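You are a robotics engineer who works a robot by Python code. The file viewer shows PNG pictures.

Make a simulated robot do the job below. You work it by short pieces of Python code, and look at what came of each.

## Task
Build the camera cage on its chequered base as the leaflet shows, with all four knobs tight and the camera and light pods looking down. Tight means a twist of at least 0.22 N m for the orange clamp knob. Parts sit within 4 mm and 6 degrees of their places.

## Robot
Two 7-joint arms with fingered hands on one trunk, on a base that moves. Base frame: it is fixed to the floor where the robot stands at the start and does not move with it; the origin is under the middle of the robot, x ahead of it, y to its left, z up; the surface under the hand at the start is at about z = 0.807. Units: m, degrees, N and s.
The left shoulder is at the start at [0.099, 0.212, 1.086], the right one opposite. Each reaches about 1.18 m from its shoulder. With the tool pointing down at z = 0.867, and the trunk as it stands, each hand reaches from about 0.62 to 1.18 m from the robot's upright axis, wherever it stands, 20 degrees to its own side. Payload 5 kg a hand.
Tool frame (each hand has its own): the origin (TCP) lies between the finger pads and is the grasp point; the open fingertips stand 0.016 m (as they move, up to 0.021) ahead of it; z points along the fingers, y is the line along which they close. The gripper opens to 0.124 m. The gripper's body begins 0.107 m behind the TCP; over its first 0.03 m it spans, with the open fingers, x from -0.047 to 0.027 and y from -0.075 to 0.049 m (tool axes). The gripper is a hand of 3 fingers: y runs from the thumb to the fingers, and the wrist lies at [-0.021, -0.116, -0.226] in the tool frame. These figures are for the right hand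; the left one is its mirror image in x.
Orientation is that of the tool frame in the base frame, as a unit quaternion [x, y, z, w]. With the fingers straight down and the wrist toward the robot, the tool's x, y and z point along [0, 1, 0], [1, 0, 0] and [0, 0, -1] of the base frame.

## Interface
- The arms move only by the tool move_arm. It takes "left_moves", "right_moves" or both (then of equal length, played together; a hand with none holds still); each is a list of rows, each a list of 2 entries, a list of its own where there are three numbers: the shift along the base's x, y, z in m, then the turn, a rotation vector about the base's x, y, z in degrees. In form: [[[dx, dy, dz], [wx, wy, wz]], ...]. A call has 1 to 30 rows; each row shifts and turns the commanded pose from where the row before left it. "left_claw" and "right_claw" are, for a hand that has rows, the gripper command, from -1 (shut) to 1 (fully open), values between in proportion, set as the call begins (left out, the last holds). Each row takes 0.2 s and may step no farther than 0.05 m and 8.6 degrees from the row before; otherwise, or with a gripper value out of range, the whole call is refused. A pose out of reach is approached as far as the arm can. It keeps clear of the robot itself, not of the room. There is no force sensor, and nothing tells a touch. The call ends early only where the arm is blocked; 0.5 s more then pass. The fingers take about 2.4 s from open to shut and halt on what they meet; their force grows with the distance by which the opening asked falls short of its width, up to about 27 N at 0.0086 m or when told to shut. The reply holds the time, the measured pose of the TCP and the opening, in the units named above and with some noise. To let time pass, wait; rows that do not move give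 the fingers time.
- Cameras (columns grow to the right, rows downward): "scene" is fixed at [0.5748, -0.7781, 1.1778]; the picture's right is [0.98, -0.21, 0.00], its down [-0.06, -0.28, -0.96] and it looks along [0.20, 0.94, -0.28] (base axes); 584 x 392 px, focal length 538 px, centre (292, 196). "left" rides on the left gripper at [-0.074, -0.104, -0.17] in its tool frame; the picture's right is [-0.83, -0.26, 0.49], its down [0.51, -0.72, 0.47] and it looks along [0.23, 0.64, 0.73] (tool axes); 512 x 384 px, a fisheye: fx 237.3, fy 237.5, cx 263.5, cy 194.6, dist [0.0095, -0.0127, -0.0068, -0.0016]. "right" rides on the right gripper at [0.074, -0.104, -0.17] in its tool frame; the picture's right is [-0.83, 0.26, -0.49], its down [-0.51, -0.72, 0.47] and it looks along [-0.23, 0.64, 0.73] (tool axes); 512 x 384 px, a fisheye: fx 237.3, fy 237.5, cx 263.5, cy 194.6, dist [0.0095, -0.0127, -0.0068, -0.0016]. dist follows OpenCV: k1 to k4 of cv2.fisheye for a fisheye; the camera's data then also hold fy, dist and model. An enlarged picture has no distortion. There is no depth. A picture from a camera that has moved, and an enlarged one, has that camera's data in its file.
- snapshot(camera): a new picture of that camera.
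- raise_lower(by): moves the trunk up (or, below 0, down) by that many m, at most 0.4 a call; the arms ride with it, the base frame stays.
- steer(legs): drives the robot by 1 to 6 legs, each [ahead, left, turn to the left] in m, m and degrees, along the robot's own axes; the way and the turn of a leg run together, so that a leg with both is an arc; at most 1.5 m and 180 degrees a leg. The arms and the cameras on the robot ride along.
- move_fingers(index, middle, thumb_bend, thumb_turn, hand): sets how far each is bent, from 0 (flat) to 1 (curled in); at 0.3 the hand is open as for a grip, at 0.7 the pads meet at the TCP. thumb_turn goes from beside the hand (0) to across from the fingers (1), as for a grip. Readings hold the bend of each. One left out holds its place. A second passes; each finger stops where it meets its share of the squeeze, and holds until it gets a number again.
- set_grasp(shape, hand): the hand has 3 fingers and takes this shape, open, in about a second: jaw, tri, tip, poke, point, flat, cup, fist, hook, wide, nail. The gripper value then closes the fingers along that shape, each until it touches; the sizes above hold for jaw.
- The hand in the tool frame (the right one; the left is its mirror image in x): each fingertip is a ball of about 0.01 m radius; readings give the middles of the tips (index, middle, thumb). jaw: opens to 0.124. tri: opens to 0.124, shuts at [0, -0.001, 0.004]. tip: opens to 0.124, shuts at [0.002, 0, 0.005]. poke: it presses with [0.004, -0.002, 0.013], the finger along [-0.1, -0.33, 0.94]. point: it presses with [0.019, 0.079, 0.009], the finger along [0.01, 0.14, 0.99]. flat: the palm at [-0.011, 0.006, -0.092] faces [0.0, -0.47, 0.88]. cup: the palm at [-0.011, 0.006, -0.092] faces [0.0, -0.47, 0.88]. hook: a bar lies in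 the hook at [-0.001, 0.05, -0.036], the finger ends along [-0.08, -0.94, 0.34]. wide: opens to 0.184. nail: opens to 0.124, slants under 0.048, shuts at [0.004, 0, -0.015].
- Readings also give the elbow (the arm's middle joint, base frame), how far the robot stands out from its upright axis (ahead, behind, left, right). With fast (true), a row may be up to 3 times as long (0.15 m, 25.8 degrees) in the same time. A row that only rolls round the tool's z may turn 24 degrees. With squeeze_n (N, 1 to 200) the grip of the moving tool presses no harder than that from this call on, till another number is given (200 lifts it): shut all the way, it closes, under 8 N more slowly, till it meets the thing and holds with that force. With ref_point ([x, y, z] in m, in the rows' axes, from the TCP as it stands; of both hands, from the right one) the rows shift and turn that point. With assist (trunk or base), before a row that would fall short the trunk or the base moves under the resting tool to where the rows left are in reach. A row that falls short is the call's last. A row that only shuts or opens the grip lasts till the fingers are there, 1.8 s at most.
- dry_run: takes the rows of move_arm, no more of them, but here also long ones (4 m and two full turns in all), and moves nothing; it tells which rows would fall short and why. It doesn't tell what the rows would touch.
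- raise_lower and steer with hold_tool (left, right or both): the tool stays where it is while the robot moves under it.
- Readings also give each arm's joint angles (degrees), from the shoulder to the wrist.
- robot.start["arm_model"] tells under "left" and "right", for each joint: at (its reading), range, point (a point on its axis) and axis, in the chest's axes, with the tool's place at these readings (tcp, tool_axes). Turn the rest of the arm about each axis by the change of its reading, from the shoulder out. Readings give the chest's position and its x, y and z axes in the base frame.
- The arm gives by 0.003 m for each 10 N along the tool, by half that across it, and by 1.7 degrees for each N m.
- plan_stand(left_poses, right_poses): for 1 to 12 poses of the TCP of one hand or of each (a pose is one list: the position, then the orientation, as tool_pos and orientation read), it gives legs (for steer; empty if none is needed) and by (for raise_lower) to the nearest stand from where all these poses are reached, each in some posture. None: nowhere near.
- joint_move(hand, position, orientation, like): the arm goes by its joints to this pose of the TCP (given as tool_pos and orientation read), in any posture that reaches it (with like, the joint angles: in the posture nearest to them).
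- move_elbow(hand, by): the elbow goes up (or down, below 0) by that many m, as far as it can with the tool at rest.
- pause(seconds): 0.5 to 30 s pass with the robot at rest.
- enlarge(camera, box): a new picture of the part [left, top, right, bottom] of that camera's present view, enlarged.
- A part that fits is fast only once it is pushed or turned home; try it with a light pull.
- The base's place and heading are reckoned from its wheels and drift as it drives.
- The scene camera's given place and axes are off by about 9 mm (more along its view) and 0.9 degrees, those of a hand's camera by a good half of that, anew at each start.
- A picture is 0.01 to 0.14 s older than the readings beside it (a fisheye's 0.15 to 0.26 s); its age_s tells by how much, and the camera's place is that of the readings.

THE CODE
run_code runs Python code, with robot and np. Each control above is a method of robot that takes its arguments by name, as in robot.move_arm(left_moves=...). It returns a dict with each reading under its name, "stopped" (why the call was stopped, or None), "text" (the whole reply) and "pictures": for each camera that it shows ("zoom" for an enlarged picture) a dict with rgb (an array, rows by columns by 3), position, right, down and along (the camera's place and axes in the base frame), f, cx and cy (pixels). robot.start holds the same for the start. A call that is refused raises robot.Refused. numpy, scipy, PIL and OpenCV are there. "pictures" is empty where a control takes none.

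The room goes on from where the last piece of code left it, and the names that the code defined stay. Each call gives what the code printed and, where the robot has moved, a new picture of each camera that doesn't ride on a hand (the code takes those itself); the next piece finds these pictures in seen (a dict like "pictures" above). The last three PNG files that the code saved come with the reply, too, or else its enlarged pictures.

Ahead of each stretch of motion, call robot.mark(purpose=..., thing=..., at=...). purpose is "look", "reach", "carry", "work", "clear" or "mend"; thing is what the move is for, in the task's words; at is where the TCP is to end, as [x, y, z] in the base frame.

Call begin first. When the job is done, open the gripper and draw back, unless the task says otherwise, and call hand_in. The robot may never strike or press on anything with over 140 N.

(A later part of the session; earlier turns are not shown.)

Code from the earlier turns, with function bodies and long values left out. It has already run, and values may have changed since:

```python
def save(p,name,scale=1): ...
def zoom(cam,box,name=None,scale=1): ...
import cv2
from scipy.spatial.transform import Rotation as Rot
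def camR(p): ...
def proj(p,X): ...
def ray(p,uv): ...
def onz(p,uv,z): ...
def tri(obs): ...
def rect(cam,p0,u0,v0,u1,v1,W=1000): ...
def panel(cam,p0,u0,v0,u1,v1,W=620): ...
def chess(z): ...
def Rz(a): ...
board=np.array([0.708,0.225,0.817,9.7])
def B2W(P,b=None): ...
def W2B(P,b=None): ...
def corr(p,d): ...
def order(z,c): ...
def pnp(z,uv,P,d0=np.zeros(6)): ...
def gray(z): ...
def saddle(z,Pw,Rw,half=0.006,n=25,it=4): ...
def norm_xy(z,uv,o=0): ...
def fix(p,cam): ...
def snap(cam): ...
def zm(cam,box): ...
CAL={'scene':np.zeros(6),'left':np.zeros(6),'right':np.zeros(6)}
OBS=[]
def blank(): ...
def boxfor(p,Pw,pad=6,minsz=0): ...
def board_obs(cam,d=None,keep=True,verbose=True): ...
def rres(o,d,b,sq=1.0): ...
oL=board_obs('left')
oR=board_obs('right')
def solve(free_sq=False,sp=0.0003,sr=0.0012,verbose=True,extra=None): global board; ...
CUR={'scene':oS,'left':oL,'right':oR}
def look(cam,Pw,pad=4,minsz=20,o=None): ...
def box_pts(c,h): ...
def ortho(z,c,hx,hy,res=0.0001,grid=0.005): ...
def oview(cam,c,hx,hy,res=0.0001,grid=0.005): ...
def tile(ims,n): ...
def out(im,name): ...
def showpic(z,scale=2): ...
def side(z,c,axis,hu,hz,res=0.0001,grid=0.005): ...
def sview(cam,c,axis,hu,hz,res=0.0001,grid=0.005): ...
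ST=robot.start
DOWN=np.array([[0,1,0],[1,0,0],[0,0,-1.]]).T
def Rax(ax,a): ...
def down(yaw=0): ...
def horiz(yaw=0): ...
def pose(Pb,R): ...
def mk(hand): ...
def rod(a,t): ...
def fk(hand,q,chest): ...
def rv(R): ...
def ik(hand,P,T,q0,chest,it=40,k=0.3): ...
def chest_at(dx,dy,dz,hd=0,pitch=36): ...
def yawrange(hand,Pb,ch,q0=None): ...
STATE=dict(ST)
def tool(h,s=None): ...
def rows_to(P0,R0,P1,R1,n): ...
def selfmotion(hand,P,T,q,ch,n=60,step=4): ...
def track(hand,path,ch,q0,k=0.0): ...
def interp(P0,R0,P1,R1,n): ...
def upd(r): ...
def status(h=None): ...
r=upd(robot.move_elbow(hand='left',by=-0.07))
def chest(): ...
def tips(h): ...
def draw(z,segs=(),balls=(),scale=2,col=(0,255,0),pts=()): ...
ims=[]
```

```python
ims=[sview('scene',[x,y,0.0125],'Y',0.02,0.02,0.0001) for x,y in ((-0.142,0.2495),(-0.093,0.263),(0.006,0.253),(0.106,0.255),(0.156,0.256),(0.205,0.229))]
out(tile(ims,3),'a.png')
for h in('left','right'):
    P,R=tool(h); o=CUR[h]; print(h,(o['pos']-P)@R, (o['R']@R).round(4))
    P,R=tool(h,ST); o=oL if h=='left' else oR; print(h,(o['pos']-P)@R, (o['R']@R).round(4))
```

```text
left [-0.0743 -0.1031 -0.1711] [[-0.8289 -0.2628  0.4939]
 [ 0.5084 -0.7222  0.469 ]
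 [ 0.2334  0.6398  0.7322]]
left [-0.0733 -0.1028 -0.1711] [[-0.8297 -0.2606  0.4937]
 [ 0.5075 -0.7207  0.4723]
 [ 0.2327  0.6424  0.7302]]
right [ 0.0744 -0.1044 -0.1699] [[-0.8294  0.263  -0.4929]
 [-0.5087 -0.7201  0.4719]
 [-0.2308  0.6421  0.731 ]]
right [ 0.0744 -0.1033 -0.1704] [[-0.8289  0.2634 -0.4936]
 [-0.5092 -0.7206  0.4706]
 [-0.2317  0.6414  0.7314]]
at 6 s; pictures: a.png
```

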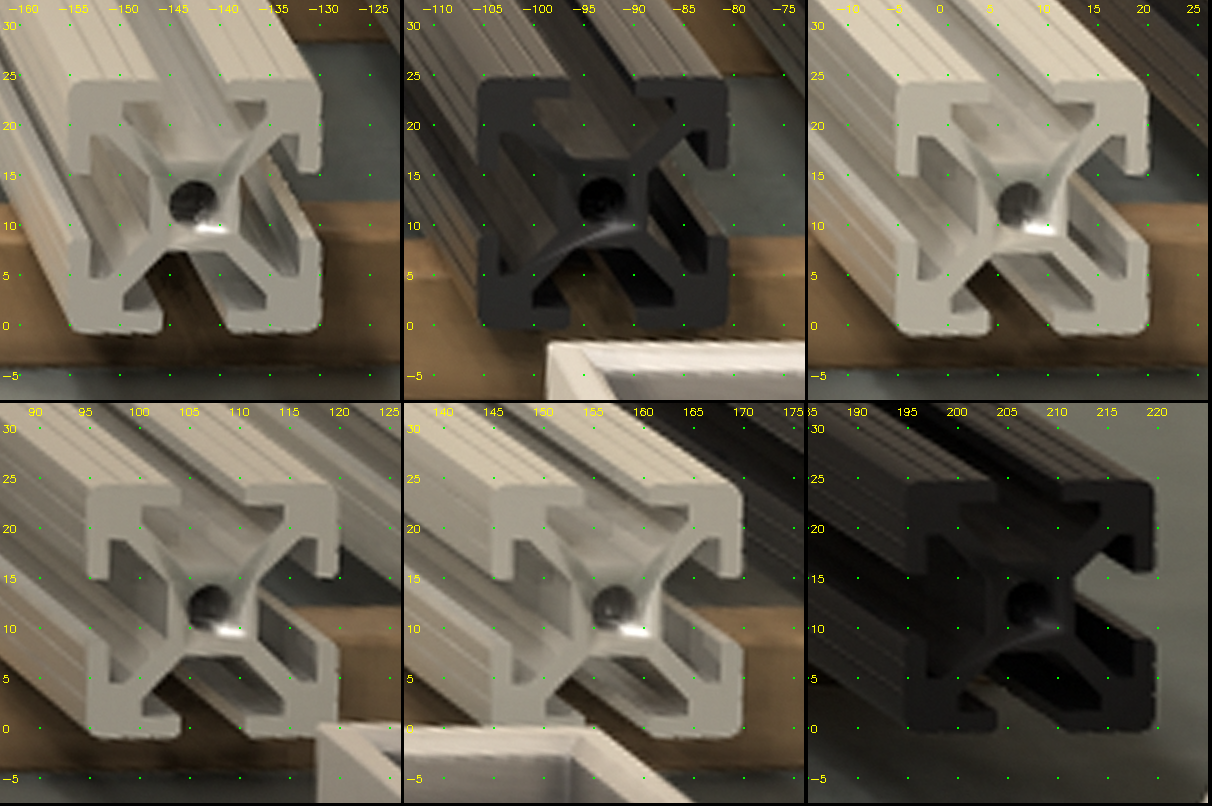

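```python
from scipy.spatial.transform import Slerp
CMD={'left':(np.array([0.7305,0.4056,1.0726]),DOWN.copy()),'right':(np.array([0.6688,-0.1820,1.097]),DOWN.copy())}
def plan(P0,R0,wps,v=0.036,w=7.5,blend=0.04,nmin=2,acc=2.0):
    Ps=[P0]+[np.array(p,float) for p,_ in wps]; Rs=[R0]+[r for _,r in wps]
    cost=[max(np.linalg.norm(Ps[i+1]-Ps[i])/v,np.degrees(np.linalg.norm(rv(Rs[i+1]@Rs[i].T)))/w,1e-6) for i in range(len(wps))]
    s=np.r_[0,np.cumsum(cost)]; sl=Slerp(s,Rot.from_matrix(Rs)); Ps=np.array(Ps)
    def at(t):
        t=np.clip(t,0,s[-1]); return np.array([np.interp(t,s,Ps[:,k]) for k in range(3)]),sl(t).as_matrix()
    def smooth(t):
        for i in range(1,len(s)-1):
            b=min(blend/v,cost[i-1]/2,cost[i]/2)
            if abs(t-s[i])<b and b>1e-4:
                u=(t-s[i]+b)/(2*b); (pa,ra),(pb,rb),(pc,rc)=at(s[i]-b),at(s[i]),at(s[i]+b)
                return (1-u)**2*pa+2*u*(1-u)*pb+u*u*pc, Rot.from_rotvec((1-u)**2*rv(ra@rb.T)+u*u*rv(rc@rb.T)).as_matrix()@rb
        return at(t)
    n=nmin
    while True:
        k=np.arange(n)+0.5; sp=np.minimum(1,np.minimum(k,n-k)/acc+0.15)
        if sp.sum()>=s[-1]: break
        n+=1
    ts=np.cumsum(sp)/sp.sum()*s[-1]
    return [smooth(t) for t in ts]
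def torows(P0,R0,path):
    rows=[]
    for P,R in path:
        rows.append([[float(x) for x in P-P0],[float(x) for x in np.degrees(rv(R@R0.T))]]); P0,R0=P,R
    return rows
def run(h,path,claw=None,sq=None,check=True,**kw):
    rows=torows(*CMD[h],path); first=True
    nchunk=int(np.ceil(len(rows)/30)); size=int(np.ceil(len(rows)/nchunk))
    for k in range(0,len(rows),size):
        a={h+'_moves':rows[k:k+size]}; a.update(kw)
        if first and claw is not None: a[h+'_claw']=float(claw)
        if first and sq is not None: a['squeeze_n']=sq
        first=False
        r=upd(robot.move_arm(**a)); CMD[h]=path[min(k+size,len(rows))-1]
        if r['stopped']: print('STOPPED',r['stopped']); CMD[h]=tool(h); break
    P,R=tool(h); dP=(P-CMD[h][0])@Rz(board[3]); dR=np.degrees(rv(R@CMD[h][1].T))@Rz(board[3])
    if check: print(h,'t',STATE['t'],'tcpB',np.round(W2B(P)*1000,1),'read-cmd',np.round(dP*1000,1),np.round(dR,2),'w',STATE[h+'_grip_width'],'elbowB',np.round(W2B(STATE[h+'_elbow']),2),'q',np.round(STATE[h+'_joint angles']).astype(int))
    return r
def goto(h,wps,claw=None,sq=None,dry=False,**kw):
    path=plan(*CMD[h],wps,**kw)
    if dry:
        rows=torows(*CMD[h],path[::int(np.ceil(len(path)/29))]+[path[-1]]); t=robot.dry_run(**{h+'_moves':rows})['text']; print(len(path),'rows;',t.split('\n')[0] if t.startswith('every') else t)
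        q,E=track(h,path,chest(),STATE[h+'_joint angles']); print(' model: q',np.round(q),'max err %.4f min margin %.0f'%(max(e[0] for e in E),min(e[1] for e in E)),'elbow Ymax %.2f'%max(e[2][1] for e in E),'end',np.round(E[-1][2],2))
        return t.startswith('every')
    return run(h,path,claw,sq)
def grip(h,claw,sq=None): return run(h,[CMD[h]],claw,sq)
def cl(wd): return 2*wd/0.124-1
def mark(p,thing,P): robot.mark(purpose=p,thing=thing,at=[float(round(x,4)) for x in P])
BARYAW=0.9
def barX(k,Y): return -0.1427+0.05*k-(Y-0.25)*np.tan(np.radians(BARYAW))
Yg=0.31
tgt=B2W([barX(0,Yg),Yg,0.06])
wps=[(tgt+[0,0,0.05],down(BARYAW)),(tgt,down(BARYAW))]
if goto('left',wps,dry=True):
    mark('reach','first post',B2W([barX(0,Yg),Yg,0.017])); goto('left',wps,claw=cl(0.036))
    print(STATE['left_fingertips'],STATE['left_bend'],STATE['chest position'])
    CUR['left']=board_obs('left')
    T=tips('left'); z=look('scene',box_pts(T.mean(0),[.06,.03,.06])); out(draw(z,balls=[(t,0.01) for t in T]),'a.png'); out(showpic(snap('left')),'b.png')
```

```text
11 rows; every row is in reach
 model: q [ 14.  20.  31. 124.  28. -90.  -3.] max err 0.0000 min margin 12 elbow Ymax 0.32 end [-0.63  0.28  0.05]
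left t 8.8 tcpB [-141.7  309.7   58.3] read-cmd [ 2.  -0.3 -1.7] [ 0.    0.   -0.07] w 0.0355 elbowB [-0.64  0.31  0.06] q [ 13  23  29 124  29 -88   0]
[[-0.008, 0.0276, 0.0047], [0.0148, 0.028, 0.005], [0.0003, -0.0294, 0.0046]] [0.59, 0.58, 0.59, 1.0] [0.0319, -0.0001, 1.314]
left board n 56 rms mrad 0.052 d-CAL mm [-1.48 -0.82  1.05] deg [ 0.15  -0.107 -0.085]
at 9 s; pictures: scene, a.png, b.png
```

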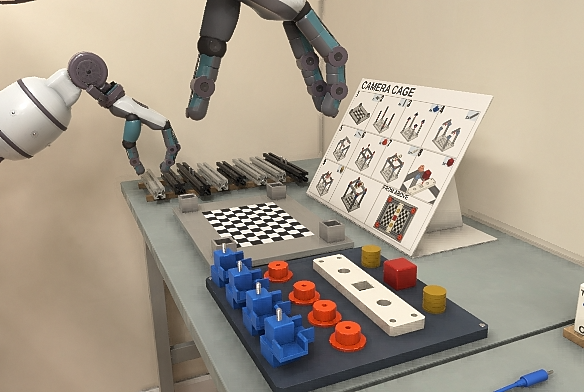

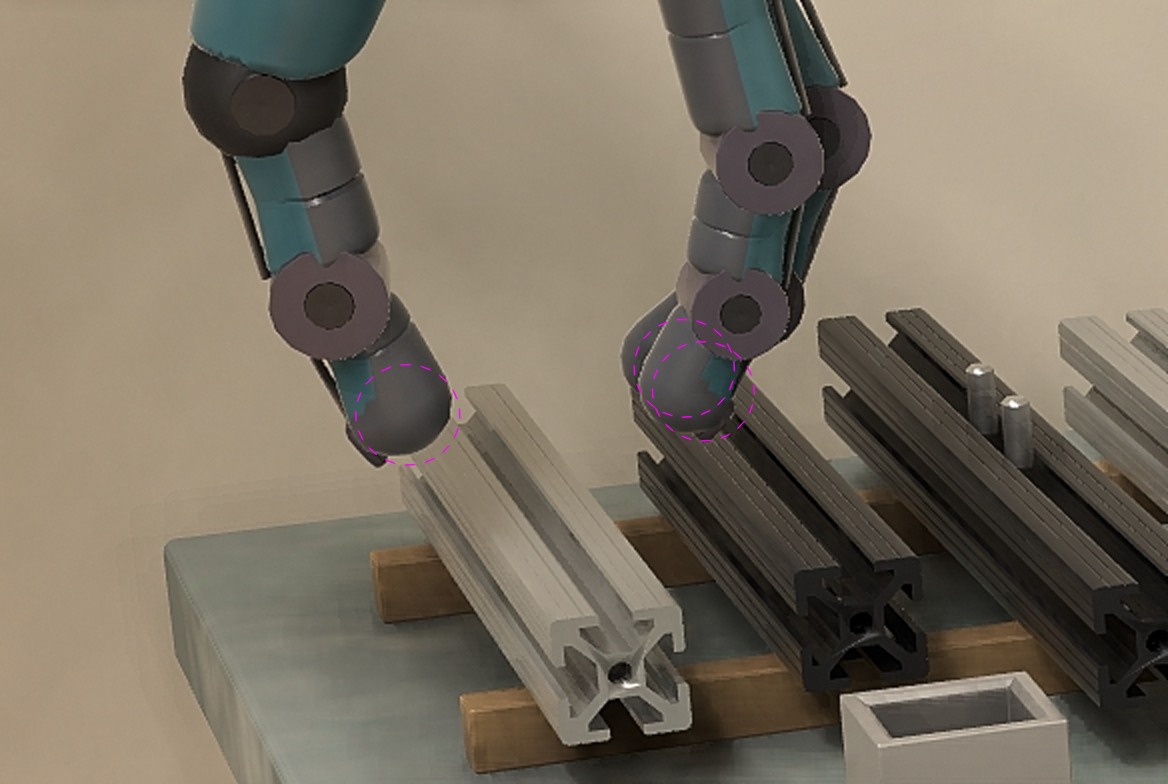

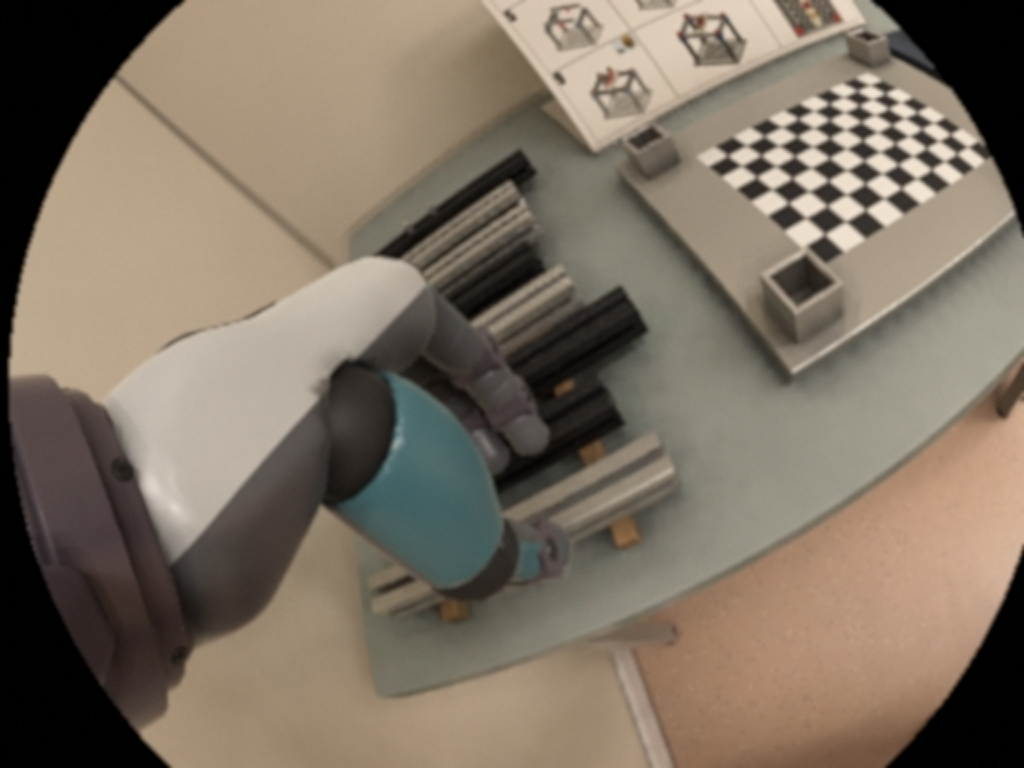

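```python
TN={'left':[], 'right':[]}
def addTN(h,o,s=None):
    P,R=tool(h,s); TN[h].append(((o['pos']-P)@R,o['R']@R))
addTN('left',oL,ST);addTN('right',oR,ST);addTN('left',CUR['left']);addTN('right',CUR['right'])
def TNom(h):
    g='right' if h=='left' else 'left'; M=np.diag([-1,1,1.])
    ps=[p for p,_ in TN[h]]+[p@M for p,_ in TN[g]]+[np.array([-0.074 if h=='left' else 0.074,-0.104,-0.17])]*2
    Rs=[r for _,r in TN[h]]+[M@r@M for _,r in TN[g]]
    return np.mean(ps,0),Rot.from_matrix(Rs).mean().as_matrix()
def true_tool(h,o=None):
    o=o or CUR[h]; pos=o['pos']+o['d'][:3]@o['R']; Rc=Rot.from_rotvec(o['d'][3:]).as_matrix()@o['R']
    Rn=Rot.from_rotvec(CAL[h][3:]).as_matrix().T@Rc; pn=pos-CAL[h][:3]@Rn
    tp,tR=TNom(h); R=Rn.T@tR; return pn-R@tp,R
def cmp(h):
    P,R=true_tool(h); print(h,'true tcpB',np.round(W2B(P)*1000,1),'true-cmd',np.round((P-CMD[h][0])@Rz(board[3])*1000,1),np.round(np.degrees(rv(R@CMD[h][1].T))@Rz(board[3]),2))
solve(sp=0.0005,sr=0.0018); cmp('left'); cmp('right')
def tips(h):
    P,R=true_tool(h); return np.array(STATE[h+'_fingertips'])@R.T+P
for o in OBS: print(o['cam'],np.round(o['e'][:3]*1000,2),np.round(np.degrees(o['e'][3:]),2))
T=tips('left'); z=look('scene',box_pts(T.mean(0),[.045,.01,.02])); out(draw(z,balls=[(t,0.01) for t in T]),'a.png')
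```

```text
board [ 0.7074  0.2219  0.8149 10.0079] sd [0.0029 0.0024 0.0032 0.1862] sq 1.0000000194810048 9.999931448733228e-06
scene [-5.67  0.94  7.81] [ 0.61   0.116 -1.168] sd [2.7 3.1 2.5]
left [-2.16 -1.48 -5.08] [0.795 0.187 0.274] sd [2.4 2.8 3.4]
right [ 3.95  0.88 13.52] [0.142 0.391 0.085] sd [2.5 2.3 3.2]
left true tcpB [-140.9  311.5   59.7] true-cmd [ 1.8 -0.4 -0.7] [-0.    0.18  0.06]
right true tcpB [-108.2 -390.6  281.8] true-cmd [ 0.   0.4 -0.3] [ 0.03 -0.13 -0.08]
scene [-0.  0.  0.] [ 0.  0. -0.]
left [0.23 0.37 0.46] [ 0.03  0.04 -0.01]
right [-0.27 -0.21 -0.03] [0.01 0.02 0.02]
left [ 0.25 -0.09 -0.23] [ 0.06 -0.05  0.02]
right [-0.02  0.34  0.13] [0.05 0.05 0.01]
left [-0.18 -0.11 -0.39] [-0.12  0.07  0.06]
right [ 0.35 -0.12 -0.  ] [-0.06 -0.04 -0.02]
left [-0.33 -0.19  0.13] [ 0.08 -0.04 -0.05]
at 9 s; pictures: a.png
```

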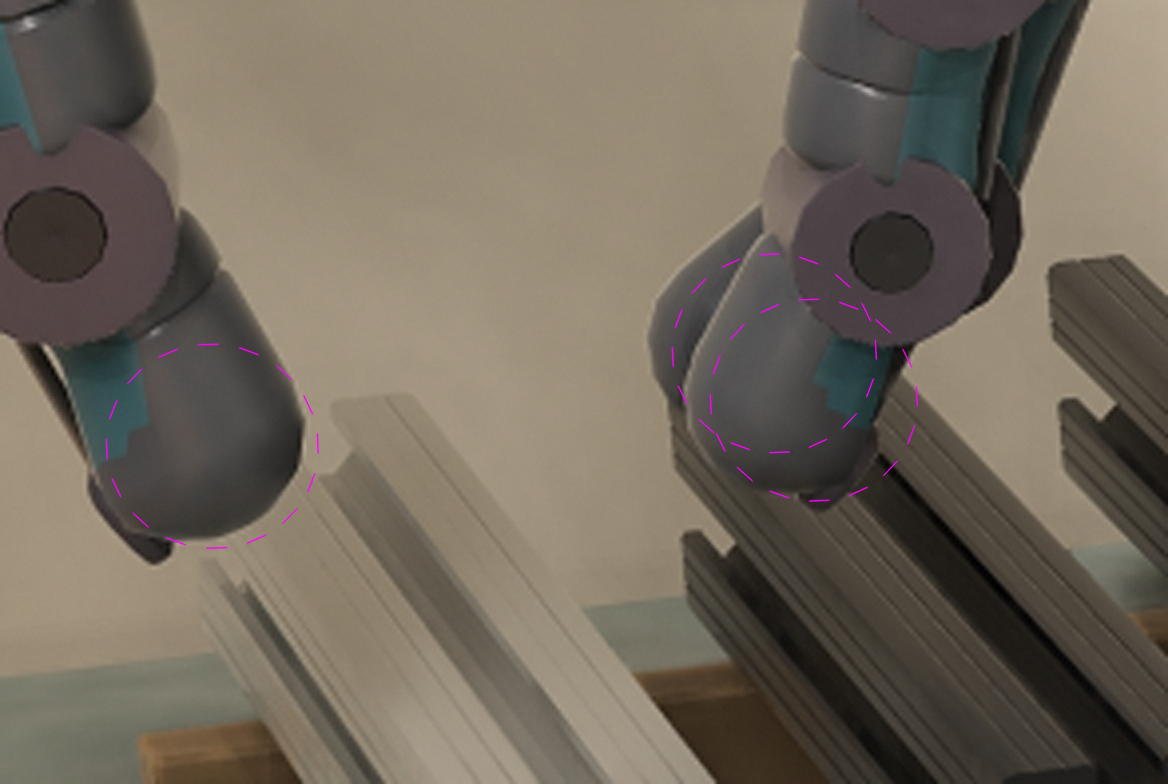

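```python
def rel(h,dB,rotB=(0,0,0),about=None):
    """commanded pose shifted by dB (board axes) and turned by rotB (deg, board axes) about a world point"""
    P,R=CMD[h]; Rb=Rz(board[3]); dR=Rot.from_rotvec(Rb@np.radians(rotB)).as_matrix()
    c=P if about is None else about
    return (c+dR@(P-c)+Rb@np.array(dB,float),dR@R)
goto('left',[rel('left',[0,0,-0.038],[0,0,0.15])],claw=cl(0.030),v=0.012)
z=look('scene',B2W(box_pts([-0.143,0.31,0.025],[.05,.03,.03]))); i1=showpic(z,1.2)
r=grip('left',-1); print(STATE['left_fingertips'],STATE['left_bend'])
z=look('scene',B2W(box_pts([-0.143,0.31,0.025],[.05,.03,.03]))); i2=showpic(z,1.2)
out(tile([i1,i2],2),'a.png')
```

```text
left t 10.2 tcpB [-140.9  311.5   27. ] read-cmd [ 1.9 -0.4  4.6] [ 0.35 -0.76 -0.14] w 0.0313 elbowB [-0.65  0.3   0.05] q [ 11  21  29 122  28 -83  -2]
left t 11.5 tcpB [-140.3  311.8   26.6] read-cmd [ 2.4 -0.1  4.2] [ 0.42 -0.85 -0.14] w 0.0232 elbowB [-0.65  0.3   0.05] q [ 11  21  29 122  28 -83  -2]
[[-0.008, 0.0188, 0.0043], [0.0156, 0.02, 0.0041], [0.0004, -0.0201, 0.0026]] [0.64, 0.64, 0.63, 1.0]
at 11 s; pictures: scene, a.png
```

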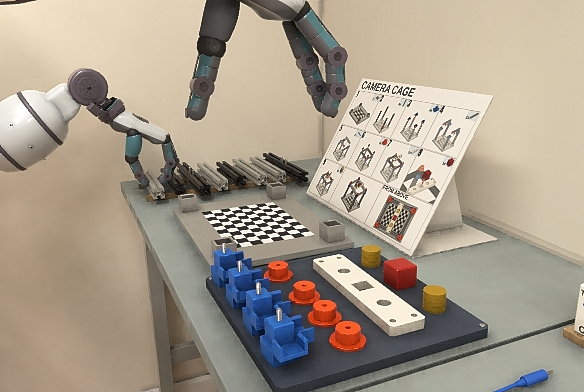

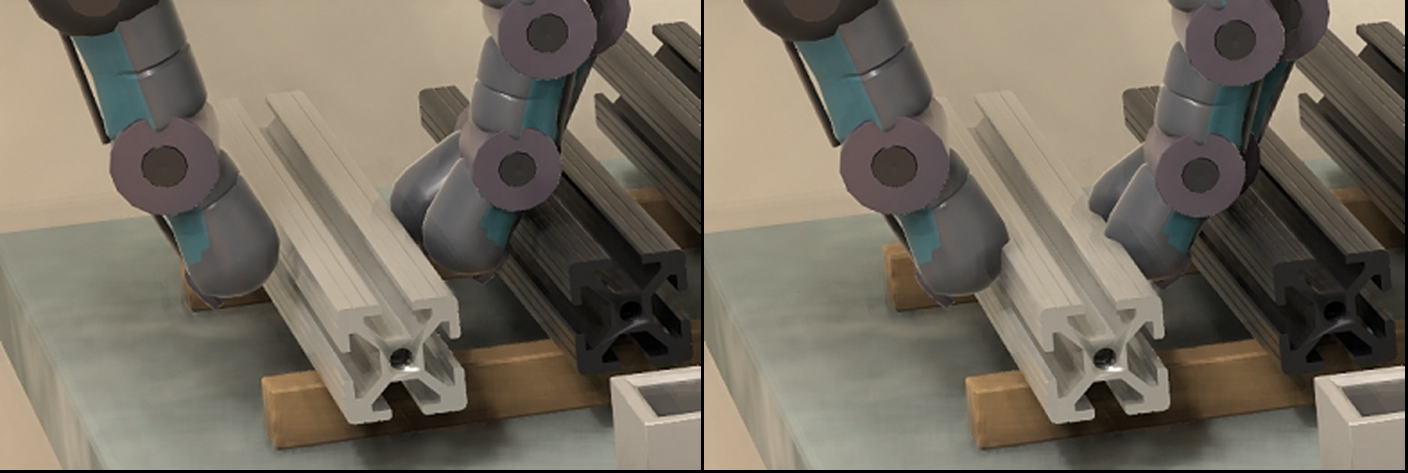

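```python
CUR['left']=board_obs('left',keep=False); cmp('left')
def box_segs(c,h,R=np.eye(3)):
    V=[np.array(c)+R@(np.array([a,b,d])*h) for a in(-1,1) for b in(-1,1) for d in(-1,1)]
    return [(V[i],V[j]) for i in range(8) for j in range(i+1,8) if bin(i^j).count('1')==1]
T=tips('left'); print(W2B(T)*1000)
z=look('scene',B2W(box_pts([-0.135,0.31,0.025],[.04,.005,.02])))
sec=lambda x,y:[(B2W([x+a[0],y,0.0122+a[1]]),B2W([x+b[0],y,0.0122+b[1]])) for a,b in (((-.0125,-.0125),(-.0125,.0125)),((-.0125,.0125),(.0125,.0125)),((.0125,.0125),(.0125,-.0125)))]
out(draw(z,segs=sec(barX(0,0.303),0.303)+sec(barX(1,0.303),0.303),balls=[(t,0.01) for t in T]),'a.png')
z=look('left',B2W(box_pts([-0.135,0.31,0.025],[.04,.03,.02]))); out(draw(z,balls=[(t,0.01) for t in T]),'b.png')
```

```text
left board n 54 rms mrad 0.063 d-CAL mm [ 1.1   0.66 -0.33] deg [ 0.003 -0.002  0.016]
left true tcpB [-141.5  312.1   27. ] true-cmd [1.3 0.2 4.6] [ 0.41 -0.83 -0.09]
[[-122.5216  304.4132   22.953 ]
 [-121.6333  328.0247   23.3348]
 [-161.5486  312.2954   24.1462]]
at 11 s; pictures: a.png, b.png
```

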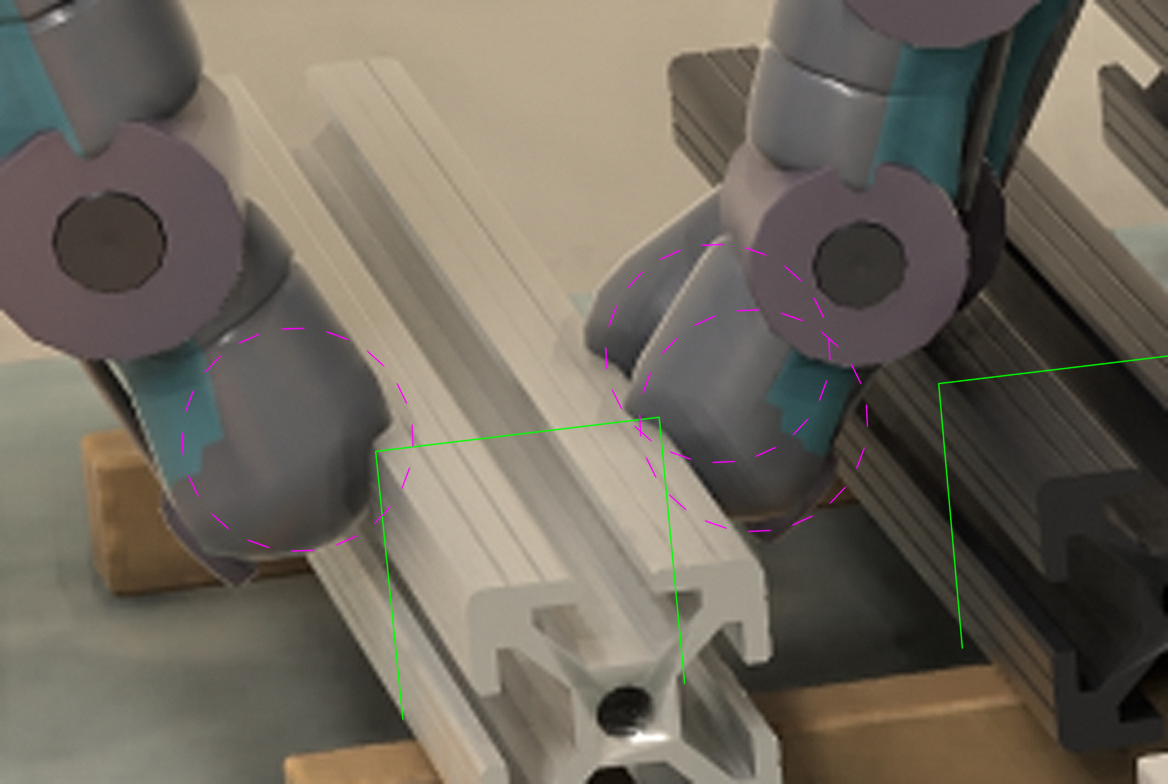

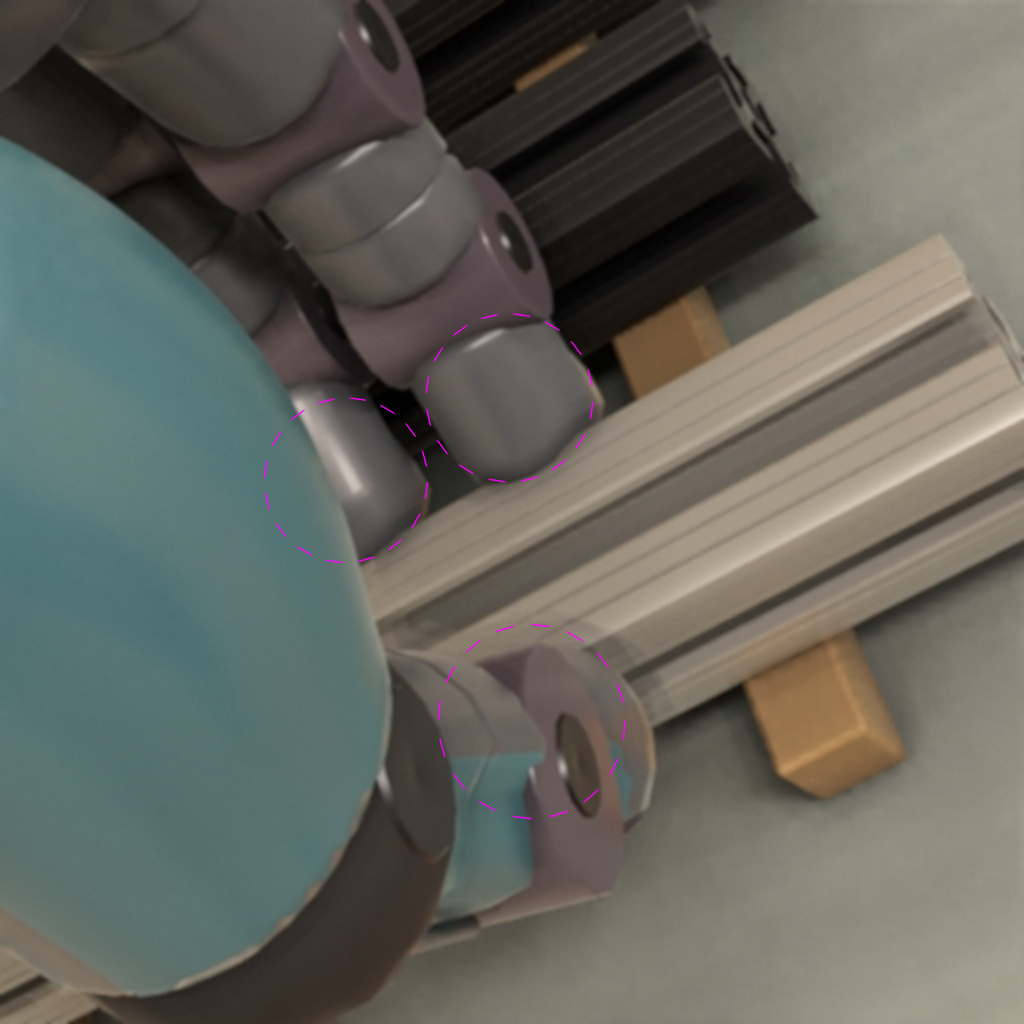

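```python
mark('mend','first post',B2W([-0.1435,0.311,0.021]))
goto('left',[rel('left',[-0.0018,0,-0.0005])],claw=cl(0.027),nmin=6)
print(STATE['left_fingertips'],STATE['left_bend'])
CUR['left']=board_obs('left',keep=False); cmp('left')
T=tips('left'); print(W2B(T)*1000)
z=look('scene',B2W(box_pts([-0.135,0.31,0.025],[.04,.005,.02])))
out(draw(z,segs=sec(barX(0,0.303),0.303)+sec(barX(1,0.303),0.303),balls=[(t,0.01) for t in T],scale=1.5),'a.png')
```

```text
left t 13.4 tcpB [-142.7  311.6   26. ] read-cmd [ 1.9 -0.3  4.1] [ 0.27 -0.67 -0.14] w 0.028 elbowB [-0.65  0.3   0.06] q [ 11  21  29 122  28 -83  -2]
[[-0.0082, 0.022, 0.0052], [0.0143, 0.022, 0.004], [0.0002, -0.0236, 0.0031]] [0.63, 0.63, 0.61, 1.0]
left board n 54 rms mrad 0.056 d-CAL mm [-0.27  0.01 -0.8 ] deg [ 0.001  0.061 -0.009]
left true tcpB [-143.2  312.7   27. ] true-cmd [1.3 0.8 5.1] [ 0.34 -0.7  -0.11]
[[-121.0565  304.8153   22.0717]
 [-121.3563  327.3061   23.3996]
 [-166.7816  312.6278   23.6558]]
at 13 s; pictures: scene, a.png
```

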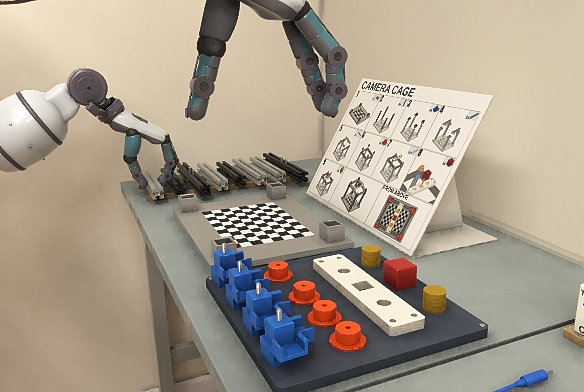

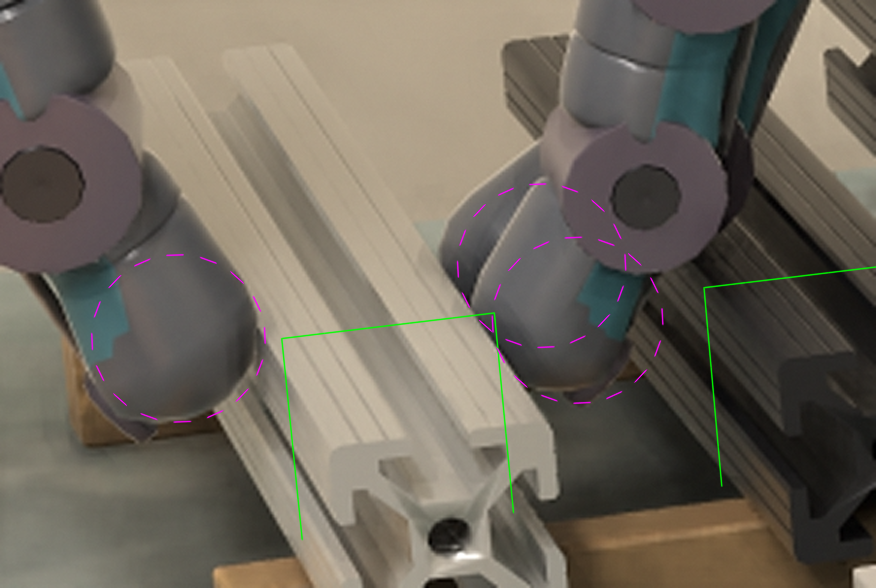

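```python
goto('left',[rel('left',[0.0015,0,0.0052])],claw=cl(0.021),nmin=3)
goto('left',[rel('left',[-0.010,0,0])],v=0.004)
z=look('scene',B2W(box_pts([-0.14,0.31,0.025],[.045,.005,.02]))); i1=showpic(z,1.1)
goto('left',[CMD['left'],rel('left',[-0.001,0,-0.0095])],claw=cl(0.031),nmin=6)
z=look('scene',B2W(box_pts([-0.14,0.31,0.025],[.045,.005,.02]))); i2=showpic(z,1.1)
CUR['left']=board_obs('left',keep=False); cmp('left'); print(W2B(tips('left'))*1000)
out(tile([i1,i2],2),'a.png')
```

```text
left t 14.5 tcpB [-143.3  311.1   29.5] read-cmd [-0.2 -0.8  2.4] [ 0.16 -0.01 -0.14] w 0.0232 elbowB [-0.66  0.3   0.05] q [ 11  21  29 122  28 -84  -2]
left t 15.8 tcpB [-152.   312.7   28. ] read-cmd [1.  0.8 0.9] [ 0.17  0.15 -0.14] w 0.0232 elbowB [-0.66  0.3   0.05] q [ 10  21  29 123  29 -84  -2]
left t 18.3 tcpB [-152.6  311.3   17.6] read-cmd [ 1.5 -0.6 -0. ] [ 0.17  0.15 -0.14] w 0.0306 elbowB [-0.67  0.29  0.05] q [ 10  21  29 122  28 -83  -2]
left board n 54 rms mrad 0.077 d-CAL mm [-1.87  0.09 -0.28] deg [-0.052  0.17  -0.113]
left true tcpB [-153.   312.9   18.9] true-cmd [1.  1.  1.3] [ 0.07  0.09 -0.1 ]
[[-128.1214  304.9168   13.896 ]
 [-128.1331  328.9192   13.5273]
 [-179.4295  313.1499   15.8859]]
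at 18 s; pictures: scene, a.png
```

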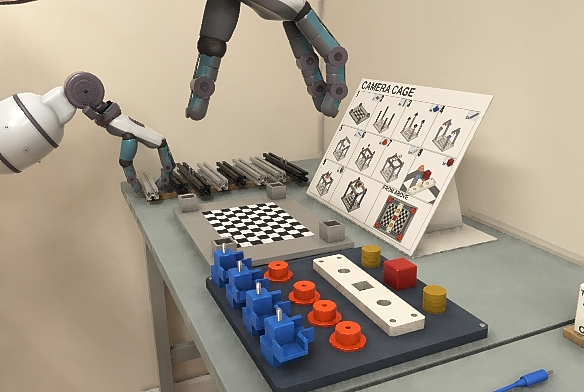

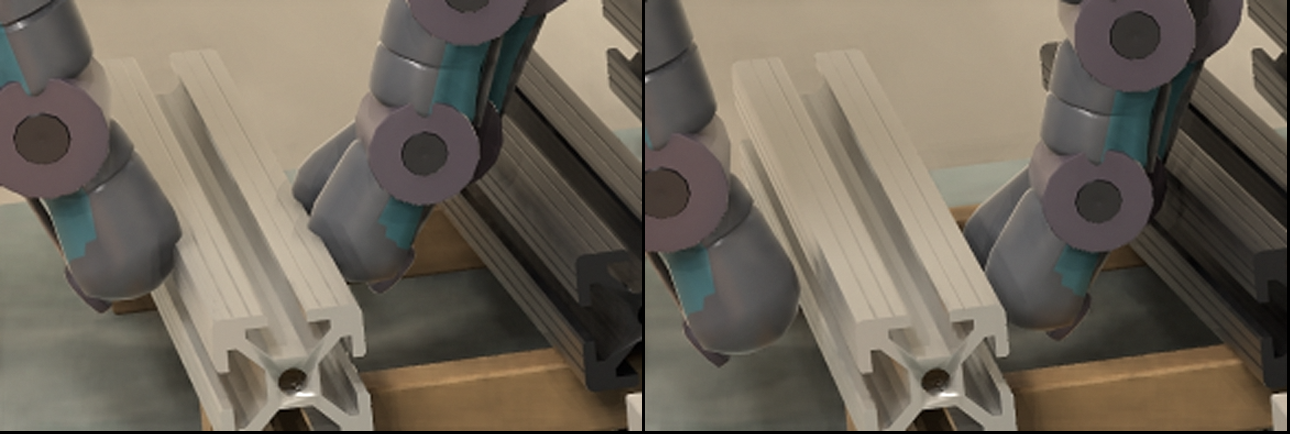

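```python
mark('reach','first post',CMD['left'][0])
grip('left',-1); print(STATE['left_fingertips'],STATE['left_bend'])
mark('carry','first post',B2W([0.1,-0.14,0.142]))
goto('left',[rel('left',[0,0,0.07])],v=0.025)
CUR['left']=board_obs('left'); cmp('left'); print(STATE['left_fingertips'])
z=look('scene',B2W(box_pts([-0.15,0.35,0.085],[.045,.11,.02]))); out(showpic(z,1.5),'a.png')
out(showpic(snap('left')),'b.png')
```

```text
left t 19.6 tcpB [-152.5  311.6   17.7] read-cmd [ 1.5 -0.3  0.1] [ 0.17  0.15 -0.14] w 0.0187 elbowB [-0.67  0.29  0.05] q [ 10  21  29 122  28 -83  -2]
[[-0.0086, 0.0177, 0.0057], [0.0147, 0.0198, 0.0055], [-0.0003, -0.0198, 0.0028]] [0.65, 0.64, 0.63, 1.0]
left t 21.1 tcpB [-153.5  313.1   88.2] read-cmd [0.6 1.2 0.6] [ 0.01  0.16 -0.14] w 0.018 elbowB [-0.64  0.32  0.07] q [ 13  24  31 127  31 -92   1]
left board n 55 rms mrad 0.124 d-CAL mm [ 0.77 -0.39 -0.5 ] deg [-0.026  0.078 -0.173]
left true tcpB [-152.9  313.3   87.5] true-cmd [ 1.1  1.4 -0.1] [-0.05  0.02 -0.09]
[[-0.0086, 0.0177, 0.0057], [0.0147, 0.0198, 0.0055], [-0.0003, -0.0198, 0.0028]]
at 21 s; pictures: scene, a.png, b.png
```

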